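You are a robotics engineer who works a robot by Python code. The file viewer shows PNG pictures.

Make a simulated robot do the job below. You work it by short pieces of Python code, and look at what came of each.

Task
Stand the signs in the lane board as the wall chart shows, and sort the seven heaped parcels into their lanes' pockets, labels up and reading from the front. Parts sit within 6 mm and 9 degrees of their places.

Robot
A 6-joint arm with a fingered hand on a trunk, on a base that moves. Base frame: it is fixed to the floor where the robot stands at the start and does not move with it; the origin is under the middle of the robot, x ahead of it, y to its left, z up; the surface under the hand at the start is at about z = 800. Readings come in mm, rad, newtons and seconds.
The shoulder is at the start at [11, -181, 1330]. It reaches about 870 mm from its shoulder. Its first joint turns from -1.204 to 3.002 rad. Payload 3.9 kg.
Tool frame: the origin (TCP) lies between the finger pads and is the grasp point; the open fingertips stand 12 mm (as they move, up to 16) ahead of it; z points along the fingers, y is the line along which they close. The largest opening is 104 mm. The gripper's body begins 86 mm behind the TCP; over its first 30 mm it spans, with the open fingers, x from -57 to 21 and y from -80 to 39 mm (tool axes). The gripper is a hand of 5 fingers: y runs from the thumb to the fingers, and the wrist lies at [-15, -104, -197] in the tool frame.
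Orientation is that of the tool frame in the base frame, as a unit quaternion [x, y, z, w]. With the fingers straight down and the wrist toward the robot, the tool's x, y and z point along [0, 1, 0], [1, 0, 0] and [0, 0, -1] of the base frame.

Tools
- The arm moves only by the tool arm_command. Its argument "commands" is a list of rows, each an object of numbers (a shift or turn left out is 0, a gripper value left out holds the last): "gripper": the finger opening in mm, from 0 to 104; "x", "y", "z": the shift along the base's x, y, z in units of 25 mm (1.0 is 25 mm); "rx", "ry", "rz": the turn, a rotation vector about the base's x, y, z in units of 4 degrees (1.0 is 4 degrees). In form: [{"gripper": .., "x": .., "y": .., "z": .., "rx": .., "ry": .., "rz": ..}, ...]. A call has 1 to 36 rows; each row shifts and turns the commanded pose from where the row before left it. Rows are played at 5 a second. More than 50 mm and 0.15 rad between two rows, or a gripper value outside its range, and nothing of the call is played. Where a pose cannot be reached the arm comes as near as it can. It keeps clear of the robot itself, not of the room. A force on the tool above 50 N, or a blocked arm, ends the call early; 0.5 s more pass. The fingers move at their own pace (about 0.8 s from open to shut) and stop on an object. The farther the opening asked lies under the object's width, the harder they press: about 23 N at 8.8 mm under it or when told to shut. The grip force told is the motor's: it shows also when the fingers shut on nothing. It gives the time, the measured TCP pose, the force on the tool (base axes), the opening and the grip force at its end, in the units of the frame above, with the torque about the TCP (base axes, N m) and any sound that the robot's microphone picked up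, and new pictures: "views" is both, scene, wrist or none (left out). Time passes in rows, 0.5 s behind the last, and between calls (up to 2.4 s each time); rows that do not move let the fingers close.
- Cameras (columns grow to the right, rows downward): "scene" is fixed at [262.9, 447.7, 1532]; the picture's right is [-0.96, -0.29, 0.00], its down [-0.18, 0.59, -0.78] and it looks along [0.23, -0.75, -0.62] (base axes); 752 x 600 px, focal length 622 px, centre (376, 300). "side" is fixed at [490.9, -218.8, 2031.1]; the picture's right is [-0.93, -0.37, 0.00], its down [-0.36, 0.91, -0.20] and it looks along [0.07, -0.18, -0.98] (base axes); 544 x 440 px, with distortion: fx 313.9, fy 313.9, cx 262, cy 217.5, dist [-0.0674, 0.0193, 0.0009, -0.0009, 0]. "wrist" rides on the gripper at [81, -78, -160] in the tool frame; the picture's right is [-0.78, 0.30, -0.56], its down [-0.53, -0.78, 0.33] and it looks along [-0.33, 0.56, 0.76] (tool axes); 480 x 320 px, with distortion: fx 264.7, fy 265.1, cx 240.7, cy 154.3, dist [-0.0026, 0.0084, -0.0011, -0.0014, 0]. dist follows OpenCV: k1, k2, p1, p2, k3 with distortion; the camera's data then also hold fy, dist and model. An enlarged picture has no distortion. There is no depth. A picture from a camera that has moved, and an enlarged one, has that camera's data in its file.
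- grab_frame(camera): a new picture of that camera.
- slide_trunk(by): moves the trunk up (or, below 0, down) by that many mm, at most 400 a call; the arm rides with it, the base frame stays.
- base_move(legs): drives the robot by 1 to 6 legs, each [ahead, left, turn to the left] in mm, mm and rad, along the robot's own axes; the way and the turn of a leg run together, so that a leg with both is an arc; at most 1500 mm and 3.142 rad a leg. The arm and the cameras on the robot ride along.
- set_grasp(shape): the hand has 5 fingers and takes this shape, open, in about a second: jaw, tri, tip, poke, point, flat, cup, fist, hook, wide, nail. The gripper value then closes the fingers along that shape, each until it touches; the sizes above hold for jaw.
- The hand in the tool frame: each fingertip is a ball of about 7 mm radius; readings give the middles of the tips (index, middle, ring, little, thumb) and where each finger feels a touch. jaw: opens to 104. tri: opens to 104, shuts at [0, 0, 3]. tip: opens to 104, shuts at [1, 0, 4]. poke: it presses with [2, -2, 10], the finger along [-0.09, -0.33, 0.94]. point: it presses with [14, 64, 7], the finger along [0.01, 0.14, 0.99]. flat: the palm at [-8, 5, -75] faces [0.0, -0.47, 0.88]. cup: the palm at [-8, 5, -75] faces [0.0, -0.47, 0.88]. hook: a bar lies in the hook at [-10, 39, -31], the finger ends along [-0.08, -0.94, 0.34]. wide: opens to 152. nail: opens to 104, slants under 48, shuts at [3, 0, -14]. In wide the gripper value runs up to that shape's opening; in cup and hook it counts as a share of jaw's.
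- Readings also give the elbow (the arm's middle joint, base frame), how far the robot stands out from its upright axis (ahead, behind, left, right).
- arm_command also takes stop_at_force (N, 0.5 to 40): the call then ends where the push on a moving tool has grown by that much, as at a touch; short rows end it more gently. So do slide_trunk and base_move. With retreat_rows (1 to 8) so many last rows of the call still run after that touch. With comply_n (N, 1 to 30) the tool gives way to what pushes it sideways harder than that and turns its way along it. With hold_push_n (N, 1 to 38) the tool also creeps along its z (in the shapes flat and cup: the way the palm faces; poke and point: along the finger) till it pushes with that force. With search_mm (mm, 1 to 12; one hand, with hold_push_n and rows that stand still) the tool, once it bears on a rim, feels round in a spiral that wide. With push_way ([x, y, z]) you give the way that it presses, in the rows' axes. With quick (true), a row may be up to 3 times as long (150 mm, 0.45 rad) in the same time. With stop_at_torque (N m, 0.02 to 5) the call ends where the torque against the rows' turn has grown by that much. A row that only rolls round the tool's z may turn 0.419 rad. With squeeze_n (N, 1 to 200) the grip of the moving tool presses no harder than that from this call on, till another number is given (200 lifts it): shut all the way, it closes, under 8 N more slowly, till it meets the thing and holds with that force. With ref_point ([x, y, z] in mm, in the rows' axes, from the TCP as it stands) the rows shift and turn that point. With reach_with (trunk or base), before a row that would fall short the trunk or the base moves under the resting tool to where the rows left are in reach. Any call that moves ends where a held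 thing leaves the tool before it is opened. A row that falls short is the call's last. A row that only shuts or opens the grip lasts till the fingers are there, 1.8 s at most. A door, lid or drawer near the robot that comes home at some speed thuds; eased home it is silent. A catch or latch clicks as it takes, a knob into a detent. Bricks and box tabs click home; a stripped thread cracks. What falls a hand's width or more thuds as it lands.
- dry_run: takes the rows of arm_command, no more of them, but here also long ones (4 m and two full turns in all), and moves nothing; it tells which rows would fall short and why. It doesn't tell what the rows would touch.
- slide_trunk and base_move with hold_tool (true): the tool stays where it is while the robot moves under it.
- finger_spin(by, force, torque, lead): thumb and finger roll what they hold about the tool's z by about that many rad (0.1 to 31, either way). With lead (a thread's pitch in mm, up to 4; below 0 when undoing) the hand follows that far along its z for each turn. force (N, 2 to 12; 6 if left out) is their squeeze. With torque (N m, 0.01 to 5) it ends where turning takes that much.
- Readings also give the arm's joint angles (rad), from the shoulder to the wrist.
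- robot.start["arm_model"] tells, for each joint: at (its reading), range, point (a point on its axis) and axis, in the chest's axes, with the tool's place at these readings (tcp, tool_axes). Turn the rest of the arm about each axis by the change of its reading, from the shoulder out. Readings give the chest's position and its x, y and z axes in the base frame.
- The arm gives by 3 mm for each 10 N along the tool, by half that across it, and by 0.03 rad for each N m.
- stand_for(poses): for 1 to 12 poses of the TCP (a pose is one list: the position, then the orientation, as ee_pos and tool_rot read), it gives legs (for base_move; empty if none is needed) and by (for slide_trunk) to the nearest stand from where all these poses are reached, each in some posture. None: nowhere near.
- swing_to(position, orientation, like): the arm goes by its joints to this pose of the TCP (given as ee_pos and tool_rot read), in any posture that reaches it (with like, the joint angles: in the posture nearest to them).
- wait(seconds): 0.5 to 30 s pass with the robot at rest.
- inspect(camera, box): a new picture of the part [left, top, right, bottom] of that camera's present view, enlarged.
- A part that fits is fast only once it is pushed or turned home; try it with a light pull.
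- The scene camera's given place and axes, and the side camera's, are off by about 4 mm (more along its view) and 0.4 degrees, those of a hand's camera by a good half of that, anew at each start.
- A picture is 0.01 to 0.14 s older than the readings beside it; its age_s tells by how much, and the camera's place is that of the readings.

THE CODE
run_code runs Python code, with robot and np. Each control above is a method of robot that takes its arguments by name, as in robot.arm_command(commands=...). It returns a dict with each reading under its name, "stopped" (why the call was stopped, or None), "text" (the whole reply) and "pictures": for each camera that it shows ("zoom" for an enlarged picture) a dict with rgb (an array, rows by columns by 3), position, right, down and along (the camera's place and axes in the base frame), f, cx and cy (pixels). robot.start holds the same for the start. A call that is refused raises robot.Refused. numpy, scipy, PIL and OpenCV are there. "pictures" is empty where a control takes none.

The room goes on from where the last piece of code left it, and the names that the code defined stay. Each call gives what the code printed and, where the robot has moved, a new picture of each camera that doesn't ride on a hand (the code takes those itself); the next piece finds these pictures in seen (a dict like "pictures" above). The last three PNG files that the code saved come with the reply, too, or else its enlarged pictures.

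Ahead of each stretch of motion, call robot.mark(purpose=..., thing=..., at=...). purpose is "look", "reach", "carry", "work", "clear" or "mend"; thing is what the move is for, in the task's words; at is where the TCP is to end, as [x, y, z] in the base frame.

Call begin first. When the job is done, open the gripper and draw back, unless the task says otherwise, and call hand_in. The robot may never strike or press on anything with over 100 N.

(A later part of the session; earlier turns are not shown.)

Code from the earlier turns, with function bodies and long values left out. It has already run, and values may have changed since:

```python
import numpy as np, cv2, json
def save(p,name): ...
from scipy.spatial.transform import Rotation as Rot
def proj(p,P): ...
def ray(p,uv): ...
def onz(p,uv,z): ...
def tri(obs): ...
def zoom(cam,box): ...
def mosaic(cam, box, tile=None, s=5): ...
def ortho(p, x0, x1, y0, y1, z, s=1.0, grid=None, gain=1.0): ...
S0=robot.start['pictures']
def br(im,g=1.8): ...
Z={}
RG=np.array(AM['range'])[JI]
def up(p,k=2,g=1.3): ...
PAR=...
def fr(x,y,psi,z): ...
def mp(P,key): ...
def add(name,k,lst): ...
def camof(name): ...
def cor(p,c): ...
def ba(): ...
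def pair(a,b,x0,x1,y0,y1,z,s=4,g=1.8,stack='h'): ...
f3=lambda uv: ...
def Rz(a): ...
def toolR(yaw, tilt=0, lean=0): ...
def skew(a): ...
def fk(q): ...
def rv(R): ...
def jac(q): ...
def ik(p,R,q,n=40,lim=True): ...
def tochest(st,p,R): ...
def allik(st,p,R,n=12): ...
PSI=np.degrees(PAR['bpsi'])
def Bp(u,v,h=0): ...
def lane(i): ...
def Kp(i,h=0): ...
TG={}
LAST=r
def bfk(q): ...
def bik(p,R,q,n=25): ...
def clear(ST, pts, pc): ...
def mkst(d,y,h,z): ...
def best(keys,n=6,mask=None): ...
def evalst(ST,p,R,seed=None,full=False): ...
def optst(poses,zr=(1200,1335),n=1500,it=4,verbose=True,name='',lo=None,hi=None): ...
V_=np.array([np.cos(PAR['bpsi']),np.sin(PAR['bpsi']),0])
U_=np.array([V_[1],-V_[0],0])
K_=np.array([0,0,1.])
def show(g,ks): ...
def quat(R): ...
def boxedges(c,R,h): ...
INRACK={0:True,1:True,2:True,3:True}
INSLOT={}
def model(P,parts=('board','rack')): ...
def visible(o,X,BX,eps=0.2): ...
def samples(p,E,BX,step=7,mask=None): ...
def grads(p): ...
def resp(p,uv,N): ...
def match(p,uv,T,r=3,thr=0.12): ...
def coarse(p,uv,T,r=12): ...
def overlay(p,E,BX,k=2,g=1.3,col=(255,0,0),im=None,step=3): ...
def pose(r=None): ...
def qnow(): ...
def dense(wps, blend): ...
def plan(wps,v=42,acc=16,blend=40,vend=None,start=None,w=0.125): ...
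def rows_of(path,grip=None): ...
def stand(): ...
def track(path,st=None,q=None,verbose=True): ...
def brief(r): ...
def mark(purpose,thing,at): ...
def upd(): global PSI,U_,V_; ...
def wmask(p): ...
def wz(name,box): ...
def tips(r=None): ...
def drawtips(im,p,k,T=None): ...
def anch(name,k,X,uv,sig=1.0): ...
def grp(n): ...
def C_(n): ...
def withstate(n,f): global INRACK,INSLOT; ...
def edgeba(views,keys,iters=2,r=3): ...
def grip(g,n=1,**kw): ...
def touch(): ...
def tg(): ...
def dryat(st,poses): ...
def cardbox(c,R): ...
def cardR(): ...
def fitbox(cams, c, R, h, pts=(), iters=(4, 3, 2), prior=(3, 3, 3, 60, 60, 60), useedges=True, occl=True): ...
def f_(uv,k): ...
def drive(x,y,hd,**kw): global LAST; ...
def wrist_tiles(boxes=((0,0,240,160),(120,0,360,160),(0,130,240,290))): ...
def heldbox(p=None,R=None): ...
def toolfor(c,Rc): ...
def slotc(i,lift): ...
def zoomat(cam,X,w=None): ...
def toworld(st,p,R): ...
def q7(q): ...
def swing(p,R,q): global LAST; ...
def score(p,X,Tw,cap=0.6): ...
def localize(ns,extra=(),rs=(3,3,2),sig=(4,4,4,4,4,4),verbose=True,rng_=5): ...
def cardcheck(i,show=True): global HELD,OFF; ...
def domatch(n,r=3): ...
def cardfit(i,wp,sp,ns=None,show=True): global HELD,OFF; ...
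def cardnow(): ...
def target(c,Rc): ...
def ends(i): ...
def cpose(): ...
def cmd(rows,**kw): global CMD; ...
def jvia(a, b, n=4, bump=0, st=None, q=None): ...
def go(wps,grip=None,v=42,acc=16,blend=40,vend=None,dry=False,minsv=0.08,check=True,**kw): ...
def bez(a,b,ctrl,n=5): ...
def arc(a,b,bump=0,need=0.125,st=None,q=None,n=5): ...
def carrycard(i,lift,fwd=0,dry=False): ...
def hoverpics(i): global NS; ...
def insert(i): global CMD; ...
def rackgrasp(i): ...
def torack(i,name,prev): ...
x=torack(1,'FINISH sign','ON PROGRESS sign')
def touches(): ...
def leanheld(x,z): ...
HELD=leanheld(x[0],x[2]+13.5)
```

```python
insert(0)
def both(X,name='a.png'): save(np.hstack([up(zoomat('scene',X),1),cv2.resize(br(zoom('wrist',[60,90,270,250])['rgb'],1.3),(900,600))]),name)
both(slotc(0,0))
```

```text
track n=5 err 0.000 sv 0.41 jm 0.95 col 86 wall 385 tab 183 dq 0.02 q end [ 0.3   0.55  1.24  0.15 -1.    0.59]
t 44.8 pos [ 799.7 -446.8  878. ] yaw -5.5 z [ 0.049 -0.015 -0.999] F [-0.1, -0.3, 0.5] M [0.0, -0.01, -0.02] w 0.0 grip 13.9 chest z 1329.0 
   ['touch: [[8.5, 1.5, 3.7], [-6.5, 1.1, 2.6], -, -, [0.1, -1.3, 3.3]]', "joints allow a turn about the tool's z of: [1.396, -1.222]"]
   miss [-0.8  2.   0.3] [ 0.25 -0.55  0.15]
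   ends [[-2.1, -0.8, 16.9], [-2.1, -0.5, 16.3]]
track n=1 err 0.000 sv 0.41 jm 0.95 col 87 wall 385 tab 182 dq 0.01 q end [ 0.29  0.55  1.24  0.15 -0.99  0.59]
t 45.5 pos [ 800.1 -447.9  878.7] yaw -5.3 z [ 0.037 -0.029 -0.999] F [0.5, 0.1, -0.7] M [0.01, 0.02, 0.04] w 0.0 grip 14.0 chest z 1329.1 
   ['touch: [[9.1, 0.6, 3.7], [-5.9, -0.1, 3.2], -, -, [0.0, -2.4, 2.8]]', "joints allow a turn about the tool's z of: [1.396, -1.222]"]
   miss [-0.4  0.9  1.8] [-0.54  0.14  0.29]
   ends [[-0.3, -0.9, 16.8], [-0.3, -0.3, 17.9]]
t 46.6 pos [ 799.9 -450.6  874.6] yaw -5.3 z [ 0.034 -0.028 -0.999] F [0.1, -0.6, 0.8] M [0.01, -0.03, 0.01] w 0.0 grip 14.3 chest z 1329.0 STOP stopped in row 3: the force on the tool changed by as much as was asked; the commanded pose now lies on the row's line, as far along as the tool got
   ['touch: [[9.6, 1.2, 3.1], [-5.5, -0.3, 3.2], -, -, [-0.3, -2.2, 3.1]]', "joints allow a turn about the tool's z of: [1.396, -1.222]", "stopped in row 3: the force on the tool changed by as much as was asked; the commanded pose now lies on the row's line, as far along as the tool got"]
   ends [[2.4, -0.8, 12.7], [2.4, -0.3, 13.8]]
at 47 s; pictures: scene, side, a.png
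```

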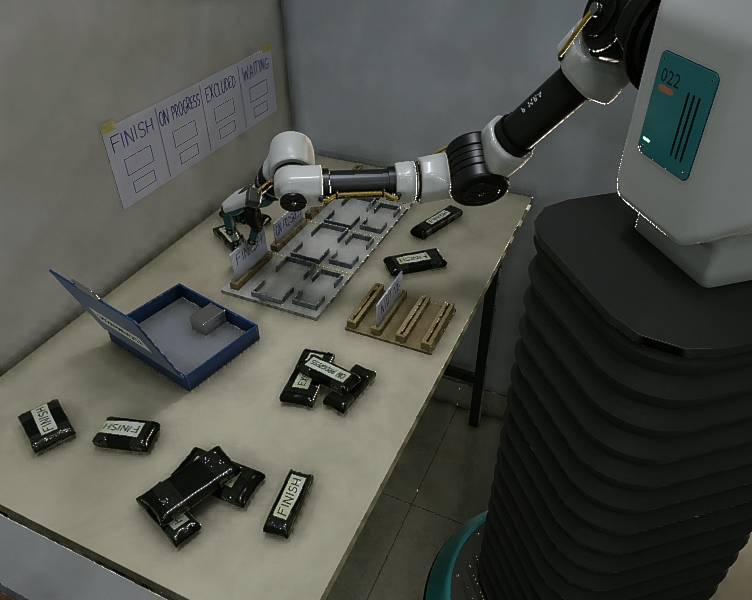

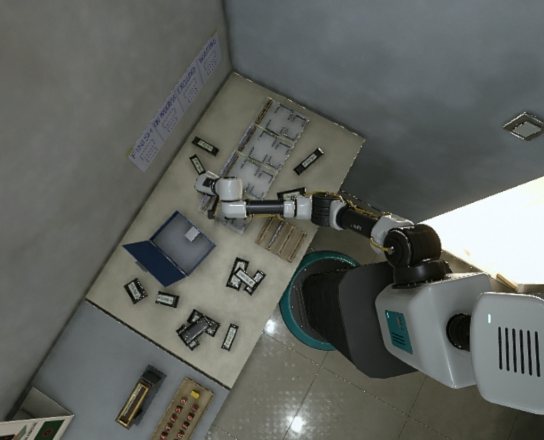

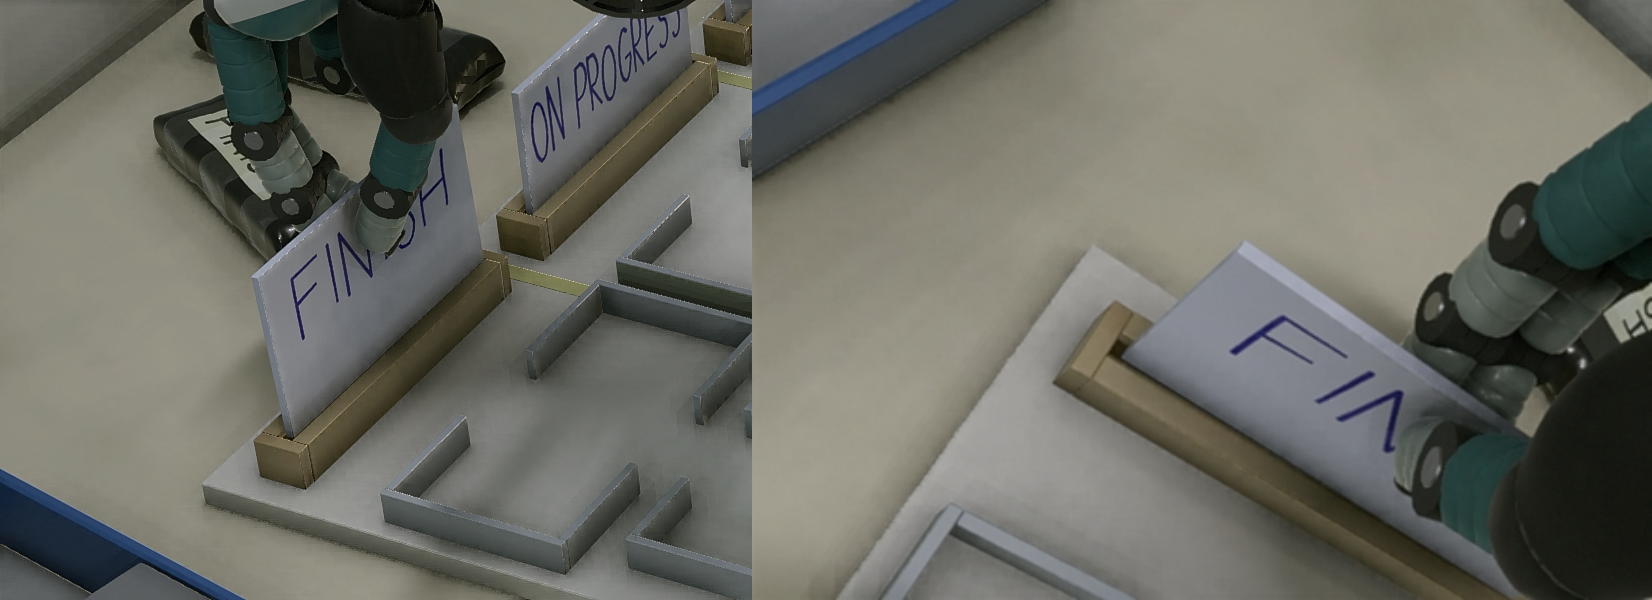

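```python
def step(du=0,dv=0,dh=0,n=1,**kw):
    x=(du*U_+dv*V_+dh*K_)/25/n; return cmd([dict(x=float(x[0]),y=float(x[1]),z=float(x[2]))]*n,**kw)
mark('mend','FINISH sign',TG['slot0'][0])
step(-2.6,0.5,0.3); e=ends(0)
if abs(e[0,0])<1.5:
    mark('carry','FINISH sign',TG['slot0'][0]); step(-e[0,0]*0.5,0,-e[:,2].mean()-0.5,n=4,stop_at_force=4); ends(0)
both(slotc(0,0))
```

```text
t 47.4 pos [ 801.7 -448.5  877. ] yaw -5.3 z [ 0.037 -0.029 -0.999] F [-0.3, 0.1, 0.1] M [-0.01, 0.02, 0.03] w 0.0 grip 14.2 chest z 1329.1 
   ['touch: [[9.0, 1.9, 3.2], [-7.3, 0.5, 2.1], -, -, [-0.4, -2.6, 2.4]]', "joints allow a turn about the tool's z of: [1.396, -1.222]"]
   ends [[0.1, 0.8, 15.1], [0.1, 1.4, 16.2]]
t 48.7 pos [ 801.3 -446.5  860.6] yaw -5.2 z [ 0.037 -0.029 -0.999] F [0.6, -0.5, 1.5] M [0.02, 0.01, 0.11] w 0.2 grip 14.2 chest z 1329.1 
   ['touch: [[7.4, 2.4, 2.8], [-10.5, 0.6, 3.1], -, -, [-1.0, -1.5, 3.0]]', "joints allow a turn about the tool's z of: [1.222, -1.222]"]
   ends [[-1.8, -0.0, -1.3], [-1.9, 0.9, -0.2]]
at 49 s; pictures: scene, side, a.png
```

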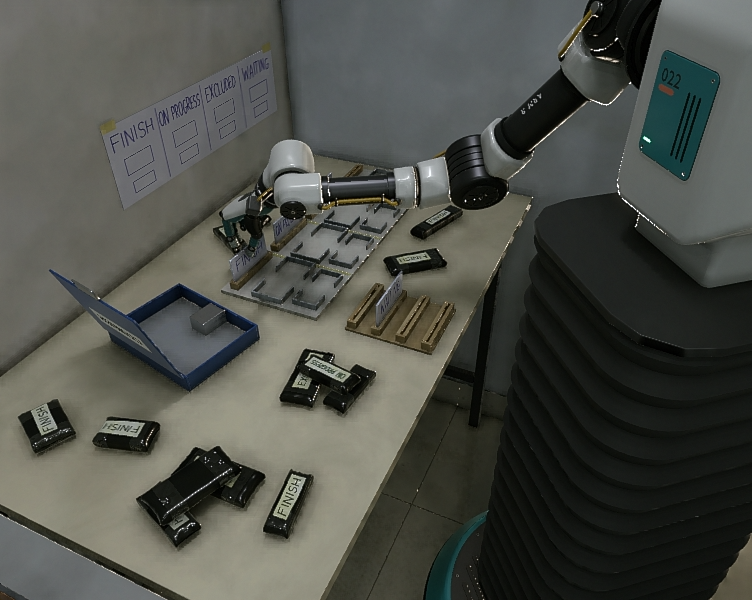

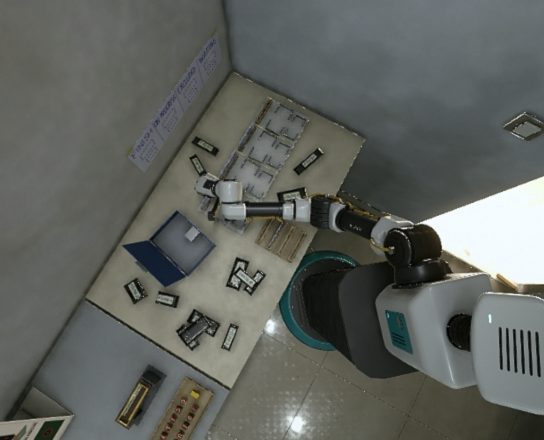

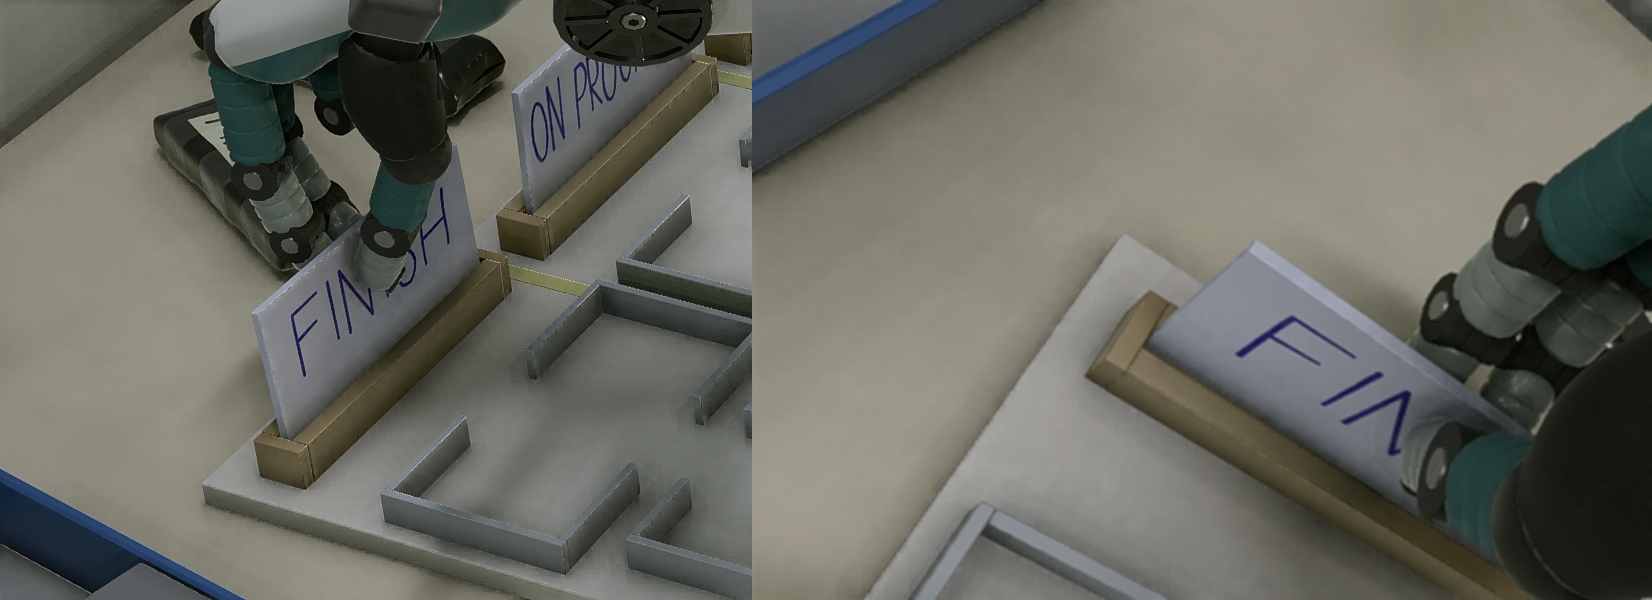

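```python
INSLOT[0]=True
x=torack(2,'WAITING sign','FINISH sign')
save(up(zoomat('scene',slotc(0,0)),1.5),'b.png')
```

```text
arc bow (2.0420984278100645, 0)
track n=12 err 0.000 sv 0.26 jm 0.24 col 40 wall 275 tab 164 dq 0.19 q end [-0.52  0.25  2.16 -0.28 -1.2   0.91]
every row is in reach [0.4  0.41 0.43 0.43 0.39 0.35 0.31 0.28 0.26 0.26 0.29 0.32 0.34]
t 50.2 pos [ 800.5 -446.2  860.2] yaw -5.3 z [ 0.037 -0.029 -0.999] F [-1.0, 0.0, 0.1] M [-0.01, 0.0, -0.02] w 26.3 grip 0.2 chest z 1329.1 
   ['mean force: [-0.08, -0.02, 0.67]', "joints allow a turn about the tool's z of: [1.222, -1.222]"]
track n=12 err 0.000 sv 0.26 jm 0.24 col 40 wall 275 tab 164 dq 0.19 q end [-0.52  0.25  2.16 -0.28 -1.2   0.91]
t 53.9 pos [ 502.6 -400.3  860.1] yaw -7.9 z [ 0.     0.003 -1.   ] F [0.2, -0.2, -0.3] M [-0.02, 0.0, 0.01] w 26.3 grip 0.0 chest z 1328.9 
   ["joints allow a turn about the tool's z of: [0.698, -2.793]"]
   miss [0.6 1.3 2.6] [ 0.16 -0.01 -0.11]
localize w11 n 1212 med 0.33 TCP offset [-0.5 -1.1 -1.2] rot deg [ 0.16 -0.   -0.07]
card centre in tool [-0.3 -1.6  5.4]
at 54 s; pictures: scene, side, a.png, b.png
```

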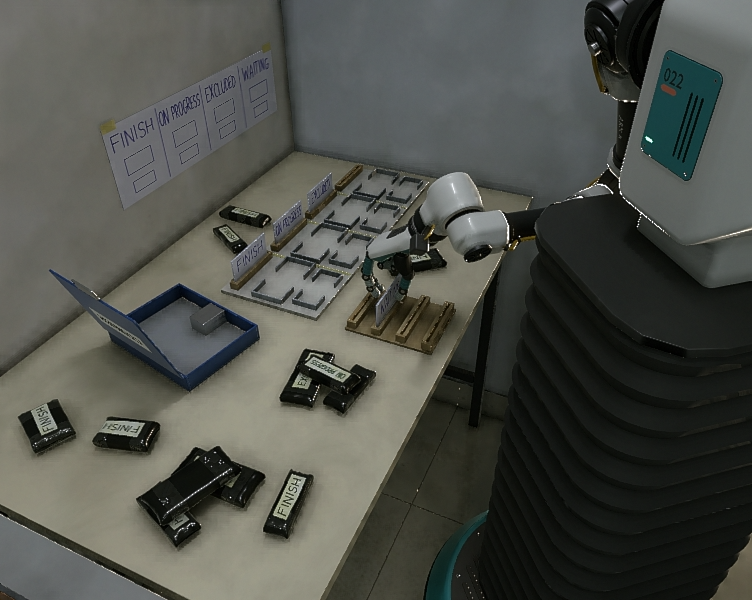

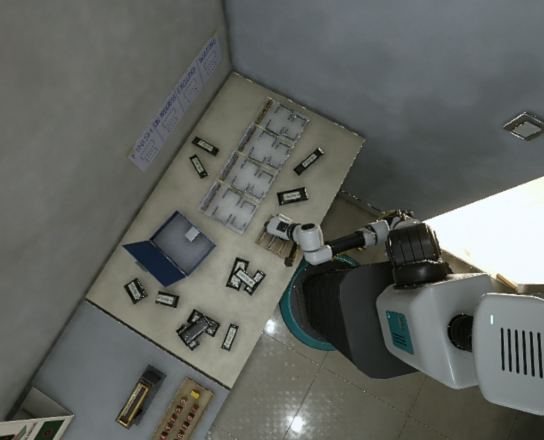

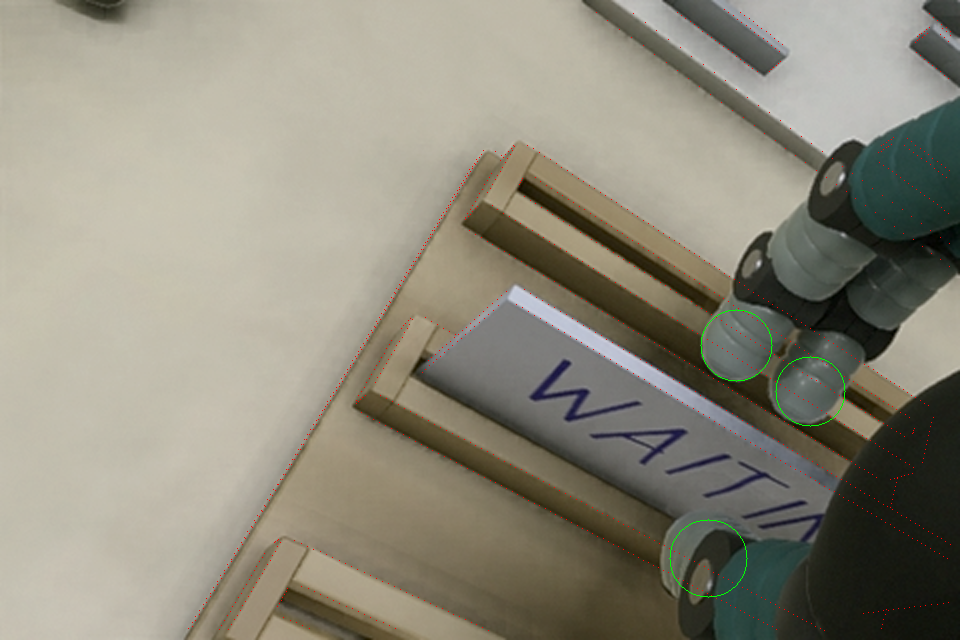

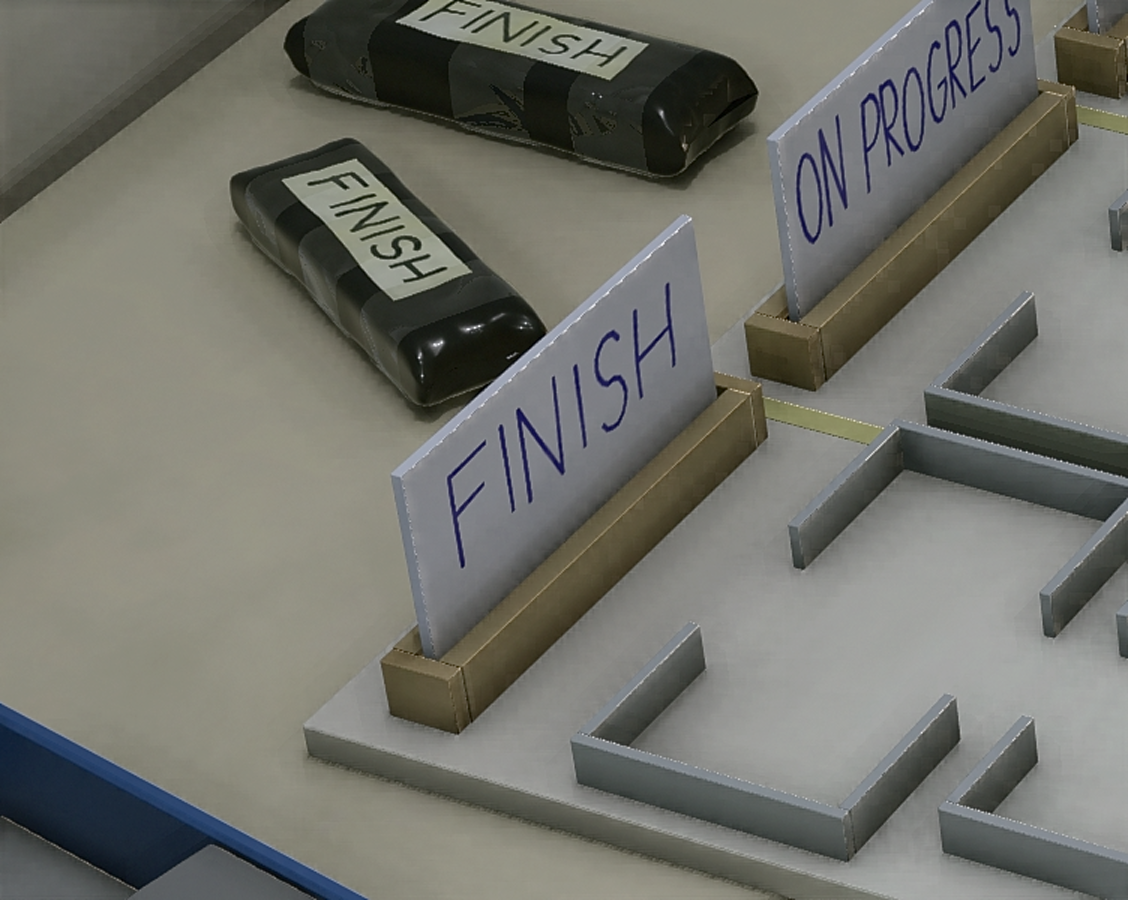

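```python
def clear(ST,pts,pc,axs=None):
    N=len(ST); Rc=Rot.from_euler('z',ST[:,2:3],degrees=True).as_matrix()
    sh,el,fa,wr,fl=pts[:,1],pts[:,2],pts[:,3],pts[:,4],pts[:,5]
    S=np.stack([(sh+el)/2,el,fa,(fa+wr)/2,wr,fl,(fl+pc)/2],1); rad=np.array([45,65,50,50,65,45,45])
    L=S+np.array([-29,-4,0]); dx=np.abs(L[...,0])-82; dy=np.abs(L[...,1])-75
    dxy=np.hypot(np.maximum(dx,0),np.maximum(dy,0))-75; dz=L[...,2]+190
    col=(np.where(dz>0,np.hypot(np.maximum(dxy,0),dz),dxy)-rad).min(1)
    # forearm's far end (offset from the wrist point)
    a5=np.cross(wr-fa,fl-wr); d=wr-fa
    W=np.einsum('nij,nkj->nki',Rc,L)+np.stack([ST[:,0],ST[:,1],ST[:,3]],1)[:,None]
    wall=((W[...,1]+905+0.127*W[...,0])*0.992-rad).min(1)
    over=W[...,0]>416+0.127*W[...,1]-rad-20
    tab=np.where(over,W[...,2]-rad-802,500)[:,:6].min(1)
    return col,wall,tab
tg()
PC={'OPs':(544.5,-203,832,72.3),'EXb':(582.7,-207.2,812,2.1),'Xs':(509.4,-202.3,812,-14.3),'FIb':(495.5,-574,812,124.5),'Xb':(647,40,832,-29.2),'WAb':(631,7.5,812,82.5),'FIs':(666,78.5,812,-117.4)}
for k,(x_,y_,z_,a_) in PC.items(): TG[k]=(np.array([x_,y_,z_+5]),toolR(a_)); TG[k+'up']=(np.array([x_,y_,z_+55]),toolR(a_))
TG['slot3']=(TG['slot3'][0],toolR(PSI,0,3.5)); TG['slot3up']=(TG['slot3'][0]+[0,0,40],toolR(PSI,0,3.5)); print(TG['slot3'][1].round(2))
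for i in range(4):
    for s in ('big','small'):
        p0=TG['%s%d'%(s,i)][0]; TG['%s%dup'%(s,i)]=(p0+[0,0,40],toolR(PSI))
        for nm,t in (('+',25),('-',-25)): TG['%s%d%s'%(s,i,nm)]=(p0,toolR(PSI,t)); TG['%s%d%sr'%(s,i,nm)]=(p0,toolR(PSI+180,t))
for nm,t in (('+',25),('-',-25)): TG['Xs'+nm]=(TG['Xs'][0],toolR(-14.3,t)); TG['Xb'+nm]=(TG['Xb'][0],toolR(-29.2,t))
for ks in (['slot3','slot3up','OPs','small1','EXb','big2','big2up'],['slot3','slot3up','OPs','small1','EXb','big2','big2up','Xs-'],['slot3','slot3up','OPs','small1','EXb','big2','big2up','Xs+'],['slot3','slot3up']):
    g_,s=optst(ks,zr=(1200,1335),name=ks,it=5)
    g_,s=optst(ks,zr=(1325,1333),name=ks,it=5); show(g_,ks)
```

```text
[[ 0.14  0.99  0.06]
 [ 0.99 -0.13 -0.01]
 [ 0.    0.06 -1.  ]]
['slot3', 'slot3up', 'OPs', 'small1', 'EXb', 'big2', 'big2up'] [([369.0, -501.0, 36.0, 1272.0], 1.34), ([373.0, -496.0, 36.0, 1253.0], 1.32), ([375.0, -504.0, 37.0, 1265.0], 1.3)]
['slot3', 'slot3up', 'OPs', 'small1', 'EXb', 'big2', 'big2up'] [([355.0, -500.0, 40.0, 1325.0], 1.14), ([354.0, -501.0, 40.0, 1325.0], 1.11), ([357.0, -498.0, 41.0, 1325.0], 1.09)]
stand [[  -6. -500.   40. 1325.]]
  slot3 [1.14] [ 0.05  0.99  0.84  0.82 -0.56  0.39] jm 0.81 sv 0.15 col 152 wall 39 tab 162 en 0.000
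  slot3up [1.21] [-0.13  1.11  1.03  0.86 -0.58  0.57] jm 0.99 sv 0.16 col 169 wall 30 tab 202 en 0.000
  OPs [1.15] [ 0.61 -0.08  1.    0.29 -1.06 -0.6 ] jm 0.32 sv 0.35 col 23 wall 330 tab 143 en 0.000
  small1 [2.18] [ 0.05  0.44  1.48 -0.06 -1.11  0.93] jm 0.84 sv 0.47 col 64 wall 161 tab 131 en 0.000
  EXb [1.25] [ 0.76 -0.2   0.44 -0.79 -0.87  1.2 ] jm 0.20 sv 0.16 col 39 wall 355 tab 123 en 0.000
  big2 [2.18] [-0.06  0.79  1.28  0.32 -0.82  0.88] jm 1.09 sv 0.33 col 120 wall 75 tab 131 en 0.000
  big2up [1.94] [-0.14  0.9   1.42  0.39 -0.9   0.96] jm 1.01 sv 0.31 col 137 wall 48 tab 171 en 0.000
['slot3', 'slot3up', 'OPs', 'small1', 'EXb', 'big2', 'big2up', 'Xs-'] [([436.0, -537.0, 51.0, 1240.0], 0.38), ([431.0, -539.0, 51.0, 1245.0], 0.16), ([419.0, -537.0, 56.0, 1302.0], 0.04)]
['slot3', 'slot3up', 'OPs', 'small1', 'EXb', 'big2', 'big2up', 'Xs-'] [([406.0, -544.0, 61.0, 1333.0], 0.27), ([404.0, -536.0, 61.0, 1333.0], 0.02), ([329.0, -507.0, 37.0, 1325.0], -0.01)]
stand [[ -63. -544.   61. 1333.]]
  slot3 [0.27] [-0.27  1.12  0.52  1.44 -0.36  0.21] jm 0.49 sv 0.04 col 171 wall 39 tab 162 en 0.000
  slot3up [0.37] [-0.82  1.3   0.85  1.38 -0.18  0.8 ] jm 0.33 sv 0.05 col 198 wall 39 tab 202 en 0.000
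  OPs [2.21] [ 0.58  0.31  0.94  0.54 -0.95 -0.47] jm 0.71 sv 0.29 col 62 wall 321 tab 143 en 0.000
  small1 [2.18] [-0.28  0.83  1.43  0.18 -0.99  1.42] jm 0.87 sv 0.35 col 128 wall 108 tab 131 en 0.000
  EXb [0.56] [ 0.84  0.14  0.26 -0.59 -0.79  1.3 ] jm 0.22 sv 0.07 col 71 wall 363 tab 123 en 0.000
  big2 [1.41] [-0.56  1.07  1.16  0.46 -0.53  1.44] jm 0.59 sv 0.18 col 166 wall 66 tab 131 en 0.000
  big2up [0.38] [-0.98  1.37  1.29  0.39 -0.4   1.97] jm 0.17 sv 0.05 col 206 wall 73 tab 171 en 0.000
  Xs- [0.29] [ 0.37  0.05  1.01 -0.61 -0.9   1.72] jm 0.46 sv 0.34 col 6 wall 313 tab 103 en 0.000
['slot3', 'slot3up', 'OPs', 'small1', 'EXb', 'big2', 'big2up', 'Xs+'] [([388.0, -455.0, 39.0, 1241.0], 0.76), ([396.0, -459.0, 39.0, 1203.0], 0.7), ([395.0, -459.0, 41.0, 1236.0], 0.67)]
['slot3', 'slot3up', 'OPs', 'small1', 'EXb', 'big2', 'big2up', 'Xs+'] [([366.0, -458.0, 50.0, 1330.0], 0.39), ([366.0, -454.0, 49.0, 1331.0], 0.34), ([365.0, -455.0, 49.0, 1329.0], 0.29)]
stand [[ -11. -458.   50. 1330.]]
  slot3 [0.43] [-0.17  1.12  0.6   1.44 -0.4   0.04] jm 0.56 sv 0.06 col 171 wall 39 tab 162 en 0.000
  slot3up [0.52] [-0.63  1.3   0.88  1.47 -0.26  0.46] jm 0.53 sv 0.07 col 196 wall 39 tab 202 en 0.000
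  OPs [1.45] [ 0.38  0.17  1.32  0.45 -1.12 -0.48] jm 0.57 sv 0.44 col 29 wall 355 tab 143 en 0.000
  small1 [2.18] [-0.32  0.78  1.58  0.13 -0.98  1.3 ] jm 0.83 sv 0.37 col 120 wall 122 tab 131 en 0.000
  EXb [0.46] [ 0.49 -0.02  0.94 -0.56 -1.04  1.03] jm 0.38 sv 0.35 col 9 wall 386 tab 123 en 0.000
  big2 [1.45] [-0.53  1.06  1.26  0.44 -0.53  1.3 ] jm 0.62 sv 0.19 col 164 wall 82 tab 131 en 0.000
  big2up [0.39] [-0.91  1.36  1.37  0.33 -0.4   1.83] jm 0.24 sv 0.05 col 204 wall 80 tab 171 en 0.000
  Xs+ [0.44] [ 0.86 -0.18  0.18 -0.88 -1.36  1.45] jm 0.14 sv 0.06 col 55 wall 435 tab 115 en 0.000
['slot3', 'slot3up'] [([225.0, -363.0, -10.0, 1206.0], 1.56), ([232.0, -370.0, -10.0, 1205.0], 1.56), ([228.0, -367.0, -10.0, 1200.0], 1.56)]
['slot3', 'slot3up'] [([225.0, -409.0, -3.0, 1325.0], 1.56), ([225.0, -402.0, -2.0, 1325.0], 1.56), ([225.0, -414.0, -3.0, 1325.0], 1.56)]
stand [[ 137. -409.   -3. 1325.]]
  slot3 [1.56] [ 0.73  0.36  0.72  0.44 -0.8  -0.26] jm 0.69 sv 0.20 col 83 wall 39 tab 162 en 0.000
  slot3up [1.56] [ 0.68  0.39  0.91  0.42 -0.93 -0.19] jm 0.79 sv 0.28 col 83 wall 39 tab 202 en 0.000
at 54 s; pictures: none, as the robot has not moved
```

```python
SEEDS=np.array([[0.2,0.4,1.7,0.3,-1.2,0.],[0.2,0.4,1.4,1.3,-1.5,-1.5],[0.2,0.2,1.4,-1.2,-1.3,1.7]])
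def evalst(ST,p,R,seed=None,full=False):
    N=len(ST); Rc=Rot.from_euler('z',ST[:,2:3],degrees=True).as_matrix()
    c=np.stack([ST[:,0],ST[:,1],ST[:,3]],1)+Rc@np.array([-29,-4,0])
    pc=np.einsum('nji,nj->ni',Rc,p-c); Rt=Rc.transpose(0,2,1)@R; best=None
    for sd in SEEDS:
        todo=np.arange(N) if best is None else np.where(best[0]<=-1)[0]
        if len(todo)==0: break
        q,en,sv,pts,pp=bik(pc[todo],Rt[todo],np.tile(sd,(len(todo),1)),18); col,wall,tab=clear(ST[todo],pts,pp)
        jm=np.minimum(q-RG[:,0],RG[:,1]-q).min(1)
        sc=np.maximum(np.minimum.reduce([jm/0.10,sv/0.13,(col+10)/20,wall/22,tab/35]),-0.9); sc[en>1e-3]=-1; sc[(q[:,4]>0)|(q[:,1]>1.45)]=-1
        out=[sc,q,jm,sv,col,wall,tab,en]
        if best is None: best=out
        else:
            m=(sc>-1)|(en<best[7][todo])
            for b_,o_ in zip(best,out): b_[todo[m]]=o_[m]
    return best if full else best[:2]
def grid_yaw(g,p,tilts,yaws=range(-180,180,15)):
    S=np.array([mkst(*g)]*len(yaws))
    for t in tilts:
        R=np.array([toolR(y,t) for y in yaws]); sc=evalst(S,p,R)[0]; print('  tilt',t,' '.join('%d:%.1f'%(y,s) for y,s in zip(yaws,sc) if s>0.5))
G3=(369,-501,36,1272)
print('Xs pick'); grid_yaw(G3,TG['Xs'][0],(25,-25),[-14.3,165.7])
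for p_ in ([600,-250,852],[580,-300,852],[520,-270,852],[560,-200,852]): print(p_); grid_yaw(G3,np.array(p_,float),(65,-65))
for k in ('small2','small3'): print(k); grid_yaw(G3,TG[k][0],(25,-25),[PSI,PSI+180])
for k in ('small2+','small2-','small3+','small3-','small2+r','small2-r','small3+r','small3-r','big1+','big1-','big1+r','big1-r'): optst([k],zr=(1270,1275),n=500,it=3,name=k)
```

```text
Xs pick
  tilt 25 
  tilt -25 
[600, -250, 852]
  tilt 65 45:1.0 120:0.8 135:2.3 150:1.4
  tilt -65 15:1.6 30:0.8
[580, -300, 852]
  tilt 65 30:1.1 120:1.3 135:2.3 150:2.2
  tilt -65 0:0.7 15:1.6 30:1.6
[520, -270, 852]
  tilt 65 135:1.0 150:2.2 165:2.1
  tilt -65 15:0.7 30:1.6 45:1.6
[560, -200, 852]
  tilt 65 135:1.1 150:1.9
  tilt -65 15:0.9 30:1.4
small2
  tilt 25 -7:3.2
  tilt -25 
small3
  tilt 25 
  tilt -25 
small2+ [([245.0, -192.0, -1.0, 1274.0], 3.46), ([270.0, -192.0, 1.0, 1270.0], 3.45), ([276.0, -227.0, 4.0, 1271.0], 3.43)]
small2- [([257.0, -414.0, -2.0, 1270.0], 3.15), ([269.0, -405.0, -3.0, 1270.0], 3.15), ([238.0, -383.0, -6.0, 1270.0], 3.15)]
small3+ [([268.0, -367.0, 3.0, 1274.0], 3.47), ([265.0, -346.0, 2.0, 1270.0], 3.46), ([280.0, -355.0, 2.0, 1275.0], 3.45)]
small3- [([246.0, -281.0, 43.0, 1275.0], -0.0), ([433.0, -545.0, 3.0, 1271.0], -0.02), ([403.0, -543.0, -8.0, 1270.0], -0.05)]
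small2+r [([230.0, -472.0, 33.0, 1275.0], 1.7), ([247.0, -491.0, 36.0, 1271.0], 1.64), ([225.0, -473.0, 35.0, 1275.0], 1.58)]
small2-r [([239.0, -511.0, 54.0, 1270.0], 1.38), ([285.0, -560.0, 63.0, 1270.0], 1.3), ([281.0, -560.0, 64.0, 1275.0], 1.23)]
small3+r [([225.0, -464.0, 70.0, 1275.0], -0.0), ([239.0, -513.0, 30.0, 1272.0], -0.02), ([269.0, -461.0, 63.0, 1273.0], -0.06)]
small3-r [([232.0, -482.0, 42.0, 1274.0], 1.23), ([288.0, -554.0, 53.0, 1275.0], 1.17), ([241.0, -438.0, 41.0, 1270.0], 1.13)]
big1+ [([227.0, -129.0, 8.0, 1275.0], 3.44), ([226.0, -116.0, 5.0, 1275.0], 3.41), ([225.0, -122.0, 5.0, 1275.0], 3.37)]
big1- [([264.0, -455.0, 25.0, 1275.0], 3.15), ([290.0, -483.0, 27.0, 1275.0], 3.15), ([307.0, -560.0, 33.0, 1272.0], 3.15)]
big1+r [([225.0, -551.0, 50.0, 1270.0], 1.75), ([225.0, -512.0, 48.0, 1275.0], 1.68), ([225.0, -551.0, 54.0, 1275.0], 1.64)]
big1-r [([225.0, -544.0, 74.0, 1270.0], 1.26), ([225.0, -551.0, 76.0, 1270.0], 1.2), ([237.0, -503.0, 73.0, 1275.0], 1.16)]
at 54 s; pictures: none, as the robot has not moved
```

```python
print(LAST['t'],pose()[0],stand().round(1),LAST['width'])
ks=['slot3','slot3up','OPs','OPsup','small1','EXb','EXbup','big2','big2up']
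G3,s=optst(ks,zr=(1283,1285),name='S3',it=4,n=800,lo=[300,-560,20,1283],hi=[430,-430,55,1285]); show(G3,ks)
S3=np.array(mkst(*G3))
def ride(sa,sb,p,R):
    M=Rz(sb[2]-sa[2]); return M@(p-[sa[0],sa[1],sa[3]])+[sb[0],sb[1],sb[3]],M@R
HELD=(np.array([x[0],-2.3,x[2]+13.3]),toolR(PSI).T@cardR()@Rot.from_rotvec(np.radians([-3.3,0.6,-1.2])).as_matrix()); OFF=(np.array([0.,0.,-1.]),np.eye(3))
t=target(slotc(3,38),cardR()); b=ride(S3,stand(),*t); print('hover',t[0].round(),'before the drive',b[0].round())
p,R=cpose(); a=(p+[0,0,70],R); W=[a]+arc(a,b,bump=4)+[b]
go(W,blend=[30]+[60]*6,acc=11,vend=14,dry=True); print(np.array([w[0] for w in go.path]).round())
```

```text
53.9 [ 502.6 -400.3  860.1] [  87.1 -260.8   31.9 1328.9] 26.3
S3 [([364.0, -499.0, 37.0, 1283.0], 1.3), ([368.0, -499.0, 38.0, 1285.0], 1.25), ([361.0, -490.0, 37.0, 1283.0], 1.24)]
stand [[ -15. -499.   37. 1283.]]
  slot3 [1.31] [ 0.17  0.99  0.9   0.78 -0.69  0.35] jm 0.87 sv 0.17 col 155 wall 39 tab 162 en 0.000
  slot3up [1.31] [ 0.06  1.1   1.05  0.83 -0.74  0.47] jm 1.01 sv 0.17 col 169 wall 31 tab 202 en 0.000
  OPs [1.91] [ 0.67 -0.12  1.03  0.25 -1.15 -0.6 ] jm 0.28 sv 0.36 col 28 wall 329 tab 143 en 0.000
  OPsup [1.97] [ 0.68 -0.13  1.17  0.23 -1.3  -0.56] jm 0.27 sv 0.42 col 29 wall 331 tab 193 en 0.000
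  small1 [3.44] [ 0.14  0.41  1.53 -0.05 -1.22  0.83] jm 0.79 sv 0.47 col 61 wall 171 tab 121 en 0.000
  EXb [1.53] [ 0.78 -0.25  0.54 -0.75 -0.96  1.07] jm 0.15 sv 0.20 col 38 wall 351 tab 123 en 0.000
  EXbup [1.3] [ 0.76 -0.27  0.77 -0.7  -1.11  0.93] jm 0.13 sv 0.29 col 30 wall 351 tab 173 en 0.000
  big2 [2.65] [ 0.04  0.79  1.34  0.35 -0.95  0.79] jm 1.06 sv 0.34 col 121 wall 75 tab 131 en 0.000
  big2up [2.36] [-0.    0.88  1.46  0.42 -1.02  0.85] jm 0.98 sv 0.31 col 136 wall 52 tab 171 en 0.000
hover [ 740. -880.  899.] before the drive [ 804. -709.  945.]
arc bow (1.2353555298713756, 130)
track n=15 err 0.000 sv 0.15 jm 0.18 col 41 wall 206 tab 164 dq 0.21 q end [ 0.08  1.09  1.03  0.83 -0.74  0.42]
every row is in reach [0.34 0.32 0.28 0.22 0.18 0.17 0.16 0.15 0.15 0.15 0.16 0.18 0.18 0.19 0.18 0.17]
[[ 502. -402.  858.]
 [ 502. -402.  868.]
 [ 502. -402.  890.]
 [ 509. -404.  920.]
 [ 545. -416.  930.]
 [ 583. -432.  933.]
 [ 619. -450.  935.]
 [ 653. -473.  938.]
 [ 685. -499.  939.]
 [ 713. -528.  941.]
 [ 738. -560.  943.]
 [ 760. -595.  944.]
 [ 777. -632.  944.]
 [ 792. -670.  945.]
 [ 800. -696.  945.]
 [ 804. -709.  945.]]
at 54 s; pictures: scene, side
```

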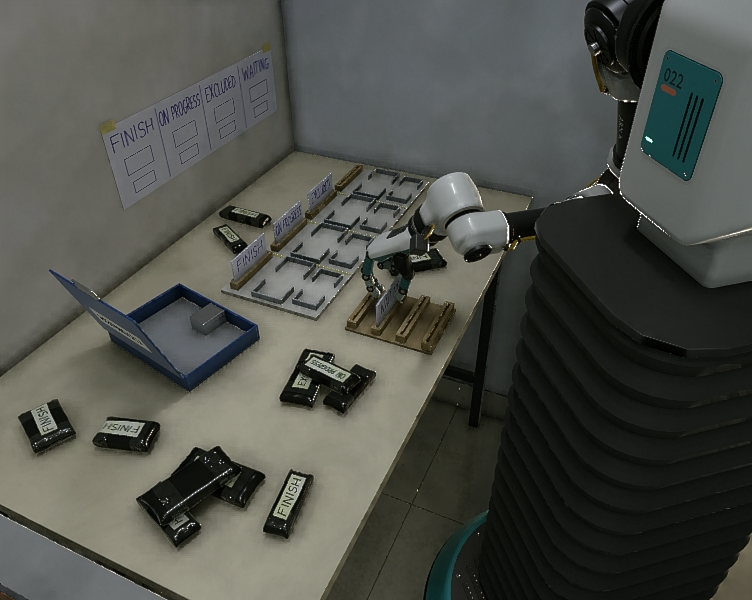

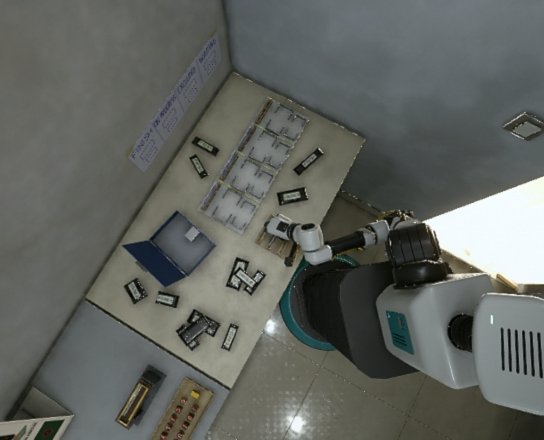

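```python
grip(0); touch(); INRACK[2]=False
t=target(slotc(3,33),cardR()); b=ride(S3,stand(),*t); p,R=cpose(); a=(p+[0,0,70],R); W=[a]+arc(a,b,bump=4)+[b]
mark('carry','WAITING sign',TG['slot3'][0]); go(W,blend=[30]+[60]*6,acc=11,vend=14); touch()
el=ride(stand(),S3,np.array(LAST['elbow']),np.eye(3))[0]; print('elbow at next stand',el.round(),'to wall',(el[1]+908+0.128*el[0]),LAST['stands out'])
Z['sc_h']=zoomat('scene',cardnow()[0]); save(up(Z['sc_h'],1.5),'a.png')
```

```text
t 55.4 pos [ 503.  -400.6  860. ] yaw -7.9 z [ 0.     0.003 -1.   ] F [0.3, 0.1, -0.1] M [-0.01, -0.01, 0.0] w 2.1 grip 13.5 chest z 1328.9 
   ['mean force: [-0.02, 0.02, 0.02]', 'touch: [[8.4, -0.6, 3.6], [-9.1, -1.0, 4.5], -, -, [0.3, -3.5, 2.1]]', "joints allow a turn about the tool's z of: [0.698, -2.793]"]
['fingertips: [[7.4, 4.9, 2.5], [-9.5, 4.0, 4.2], [-26.2, -7.5, -58.7], [-35.0, -8.0, -64.0], [0.3, -8.6, 1.4]]', 'touch: [[8.4, -0.6, 3.6], [-9.1, -1.0, 4.5], -, -, [0.3, -3.5, 2.1]]']
arc bow (1.2960992053273594, 130)
track n=15 err 0.000 sv 0.15 jm 0.18 col 41 wall 208 tab 164 dq 0.21 q end [ 0.1   1.08  1.01  0.83 -0.74  0.41]
t 59.5 pos [ 805.1 -708.3  939. ] yaw -11.8 z [ 0.049 -0.017 -0.999] F [-0.2, 0.1, -0.5] M [0.02, -0.05, 0.03] w 1.0 grip 14.0 chest z 1328.2 
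   ['touch: [[7.7, -0.5, 2.6], [-8.7, -0.8, 3.1], -, -, [0.7, -3.9, 0.8]]', "joints allow a turn about the tool's z of: [1.222, -0.349]"]
   miss [ 0.9  1.3 -1.2] [ 0.35  0.26 -0.03]
['fingertips: [[7.4, 4.9, 2.5], [-9.7, 3.3, 2.4], [-26.1, -3.6, -65.3], [-37.3, -5.5, -69.4], [0.3, -8.6, 1.4]]', 'touch: [[7.7, -0.5, 2.6], [-8.7, -0.8, 3.1], -, -, [0.7, -3.9, 0.8]]']
elbow at next stand [ 308. -853. 1139.] to wall 93.9875614332285 [410.0, 284.0, 296.0, 815.0]
at 60 s; pictures: scene, side, a.png
```

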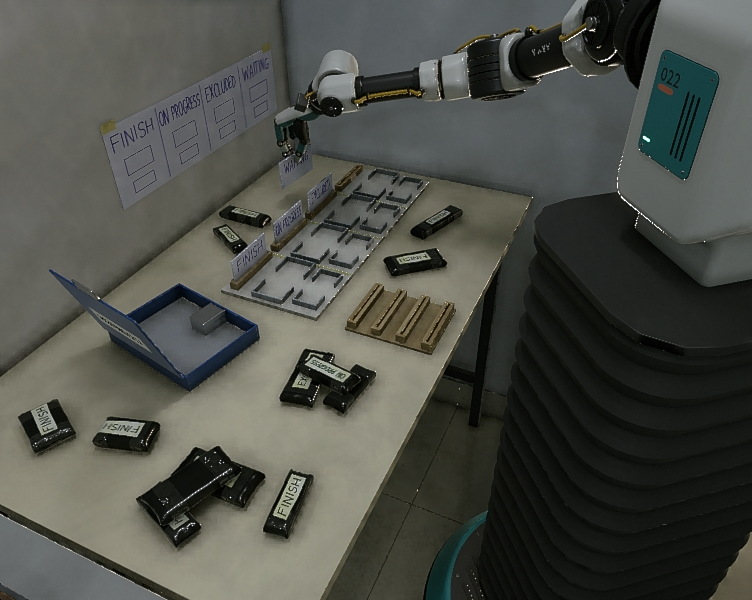

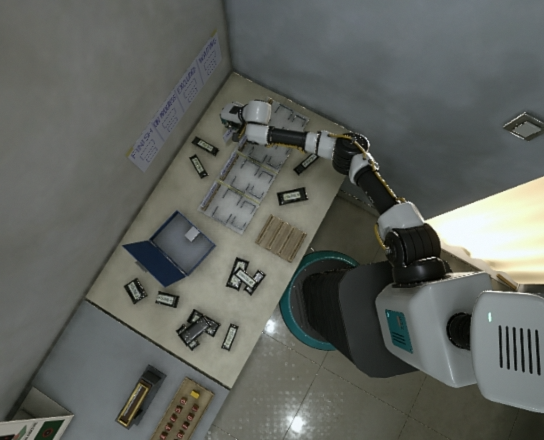

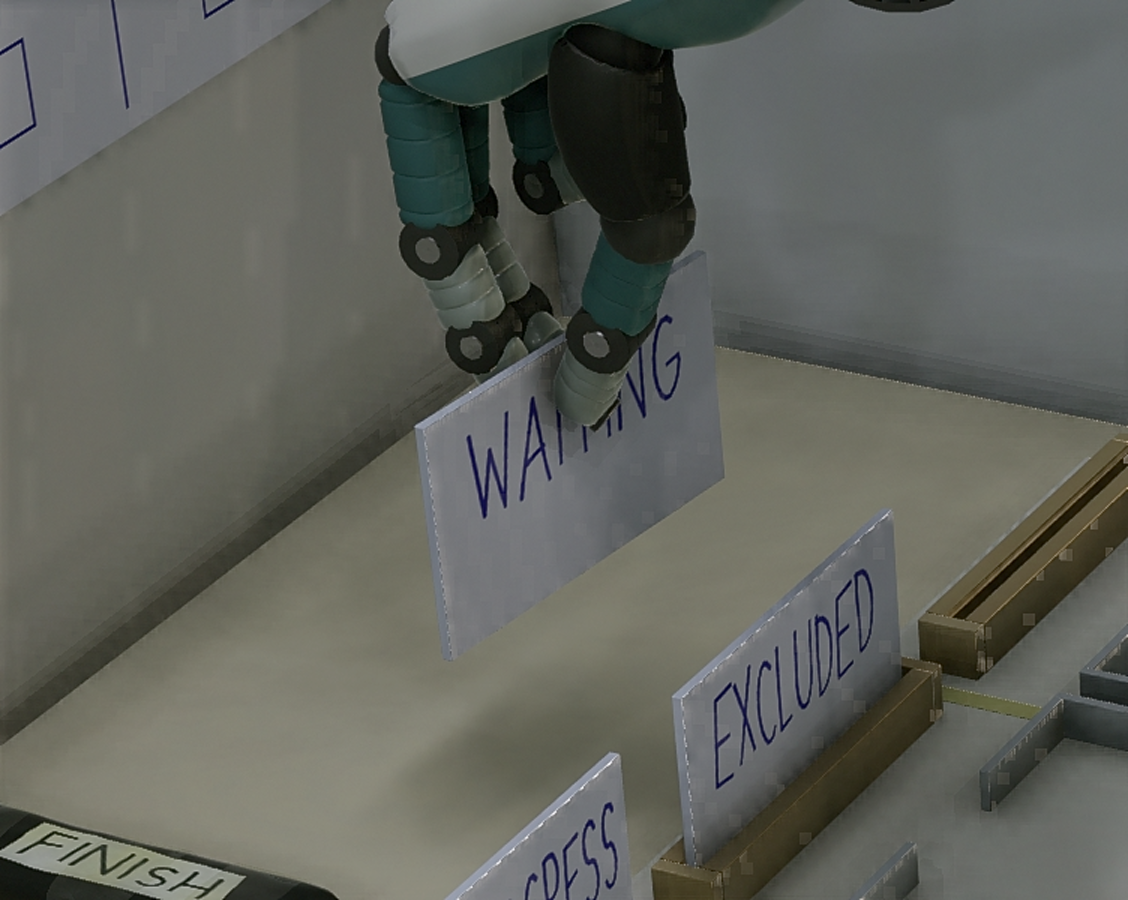

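```python
el=np.array(LAST['elbow']); print(el)
e1=zoomat('side',el); save(ortho(e1,el[0]-130,el[0]+130,el[1]-130,el[1]+130,el[2],3,20,1.5),'a.png')
e2=cor(zoom('side',[325,150,415,223]),'side'); save(up(e2,1.5,1.8),'b.png')
e3=cor(zoom('scene',[420,370,545,470]),'scene'); save(up(e3,1,2.0),'c.png')
sc=cor(S0['scene'],'scene'); si=cor(S0['side'],'side')
# wall corner: a vertical line seen by both cameras
def vplane(p,uv): o,d=ray(p,uv); return o[:2],d[:2]/np.linalg.norm(d[:2])
o1,d1=vplane(sc,(293,140)); o2,d2=vplane(si,(232,66)); tt=np.linalg.solve(np.stack([d1,-d2],1),o2-o1); print('wall corner',o1+tt[0]*d1)
```

```text
[ 378.3 -647.4 1184.4]
wall corner [  958.22067186 -1043.53757506]
at 60 s; pictures: a.png, b.png, c.png
```

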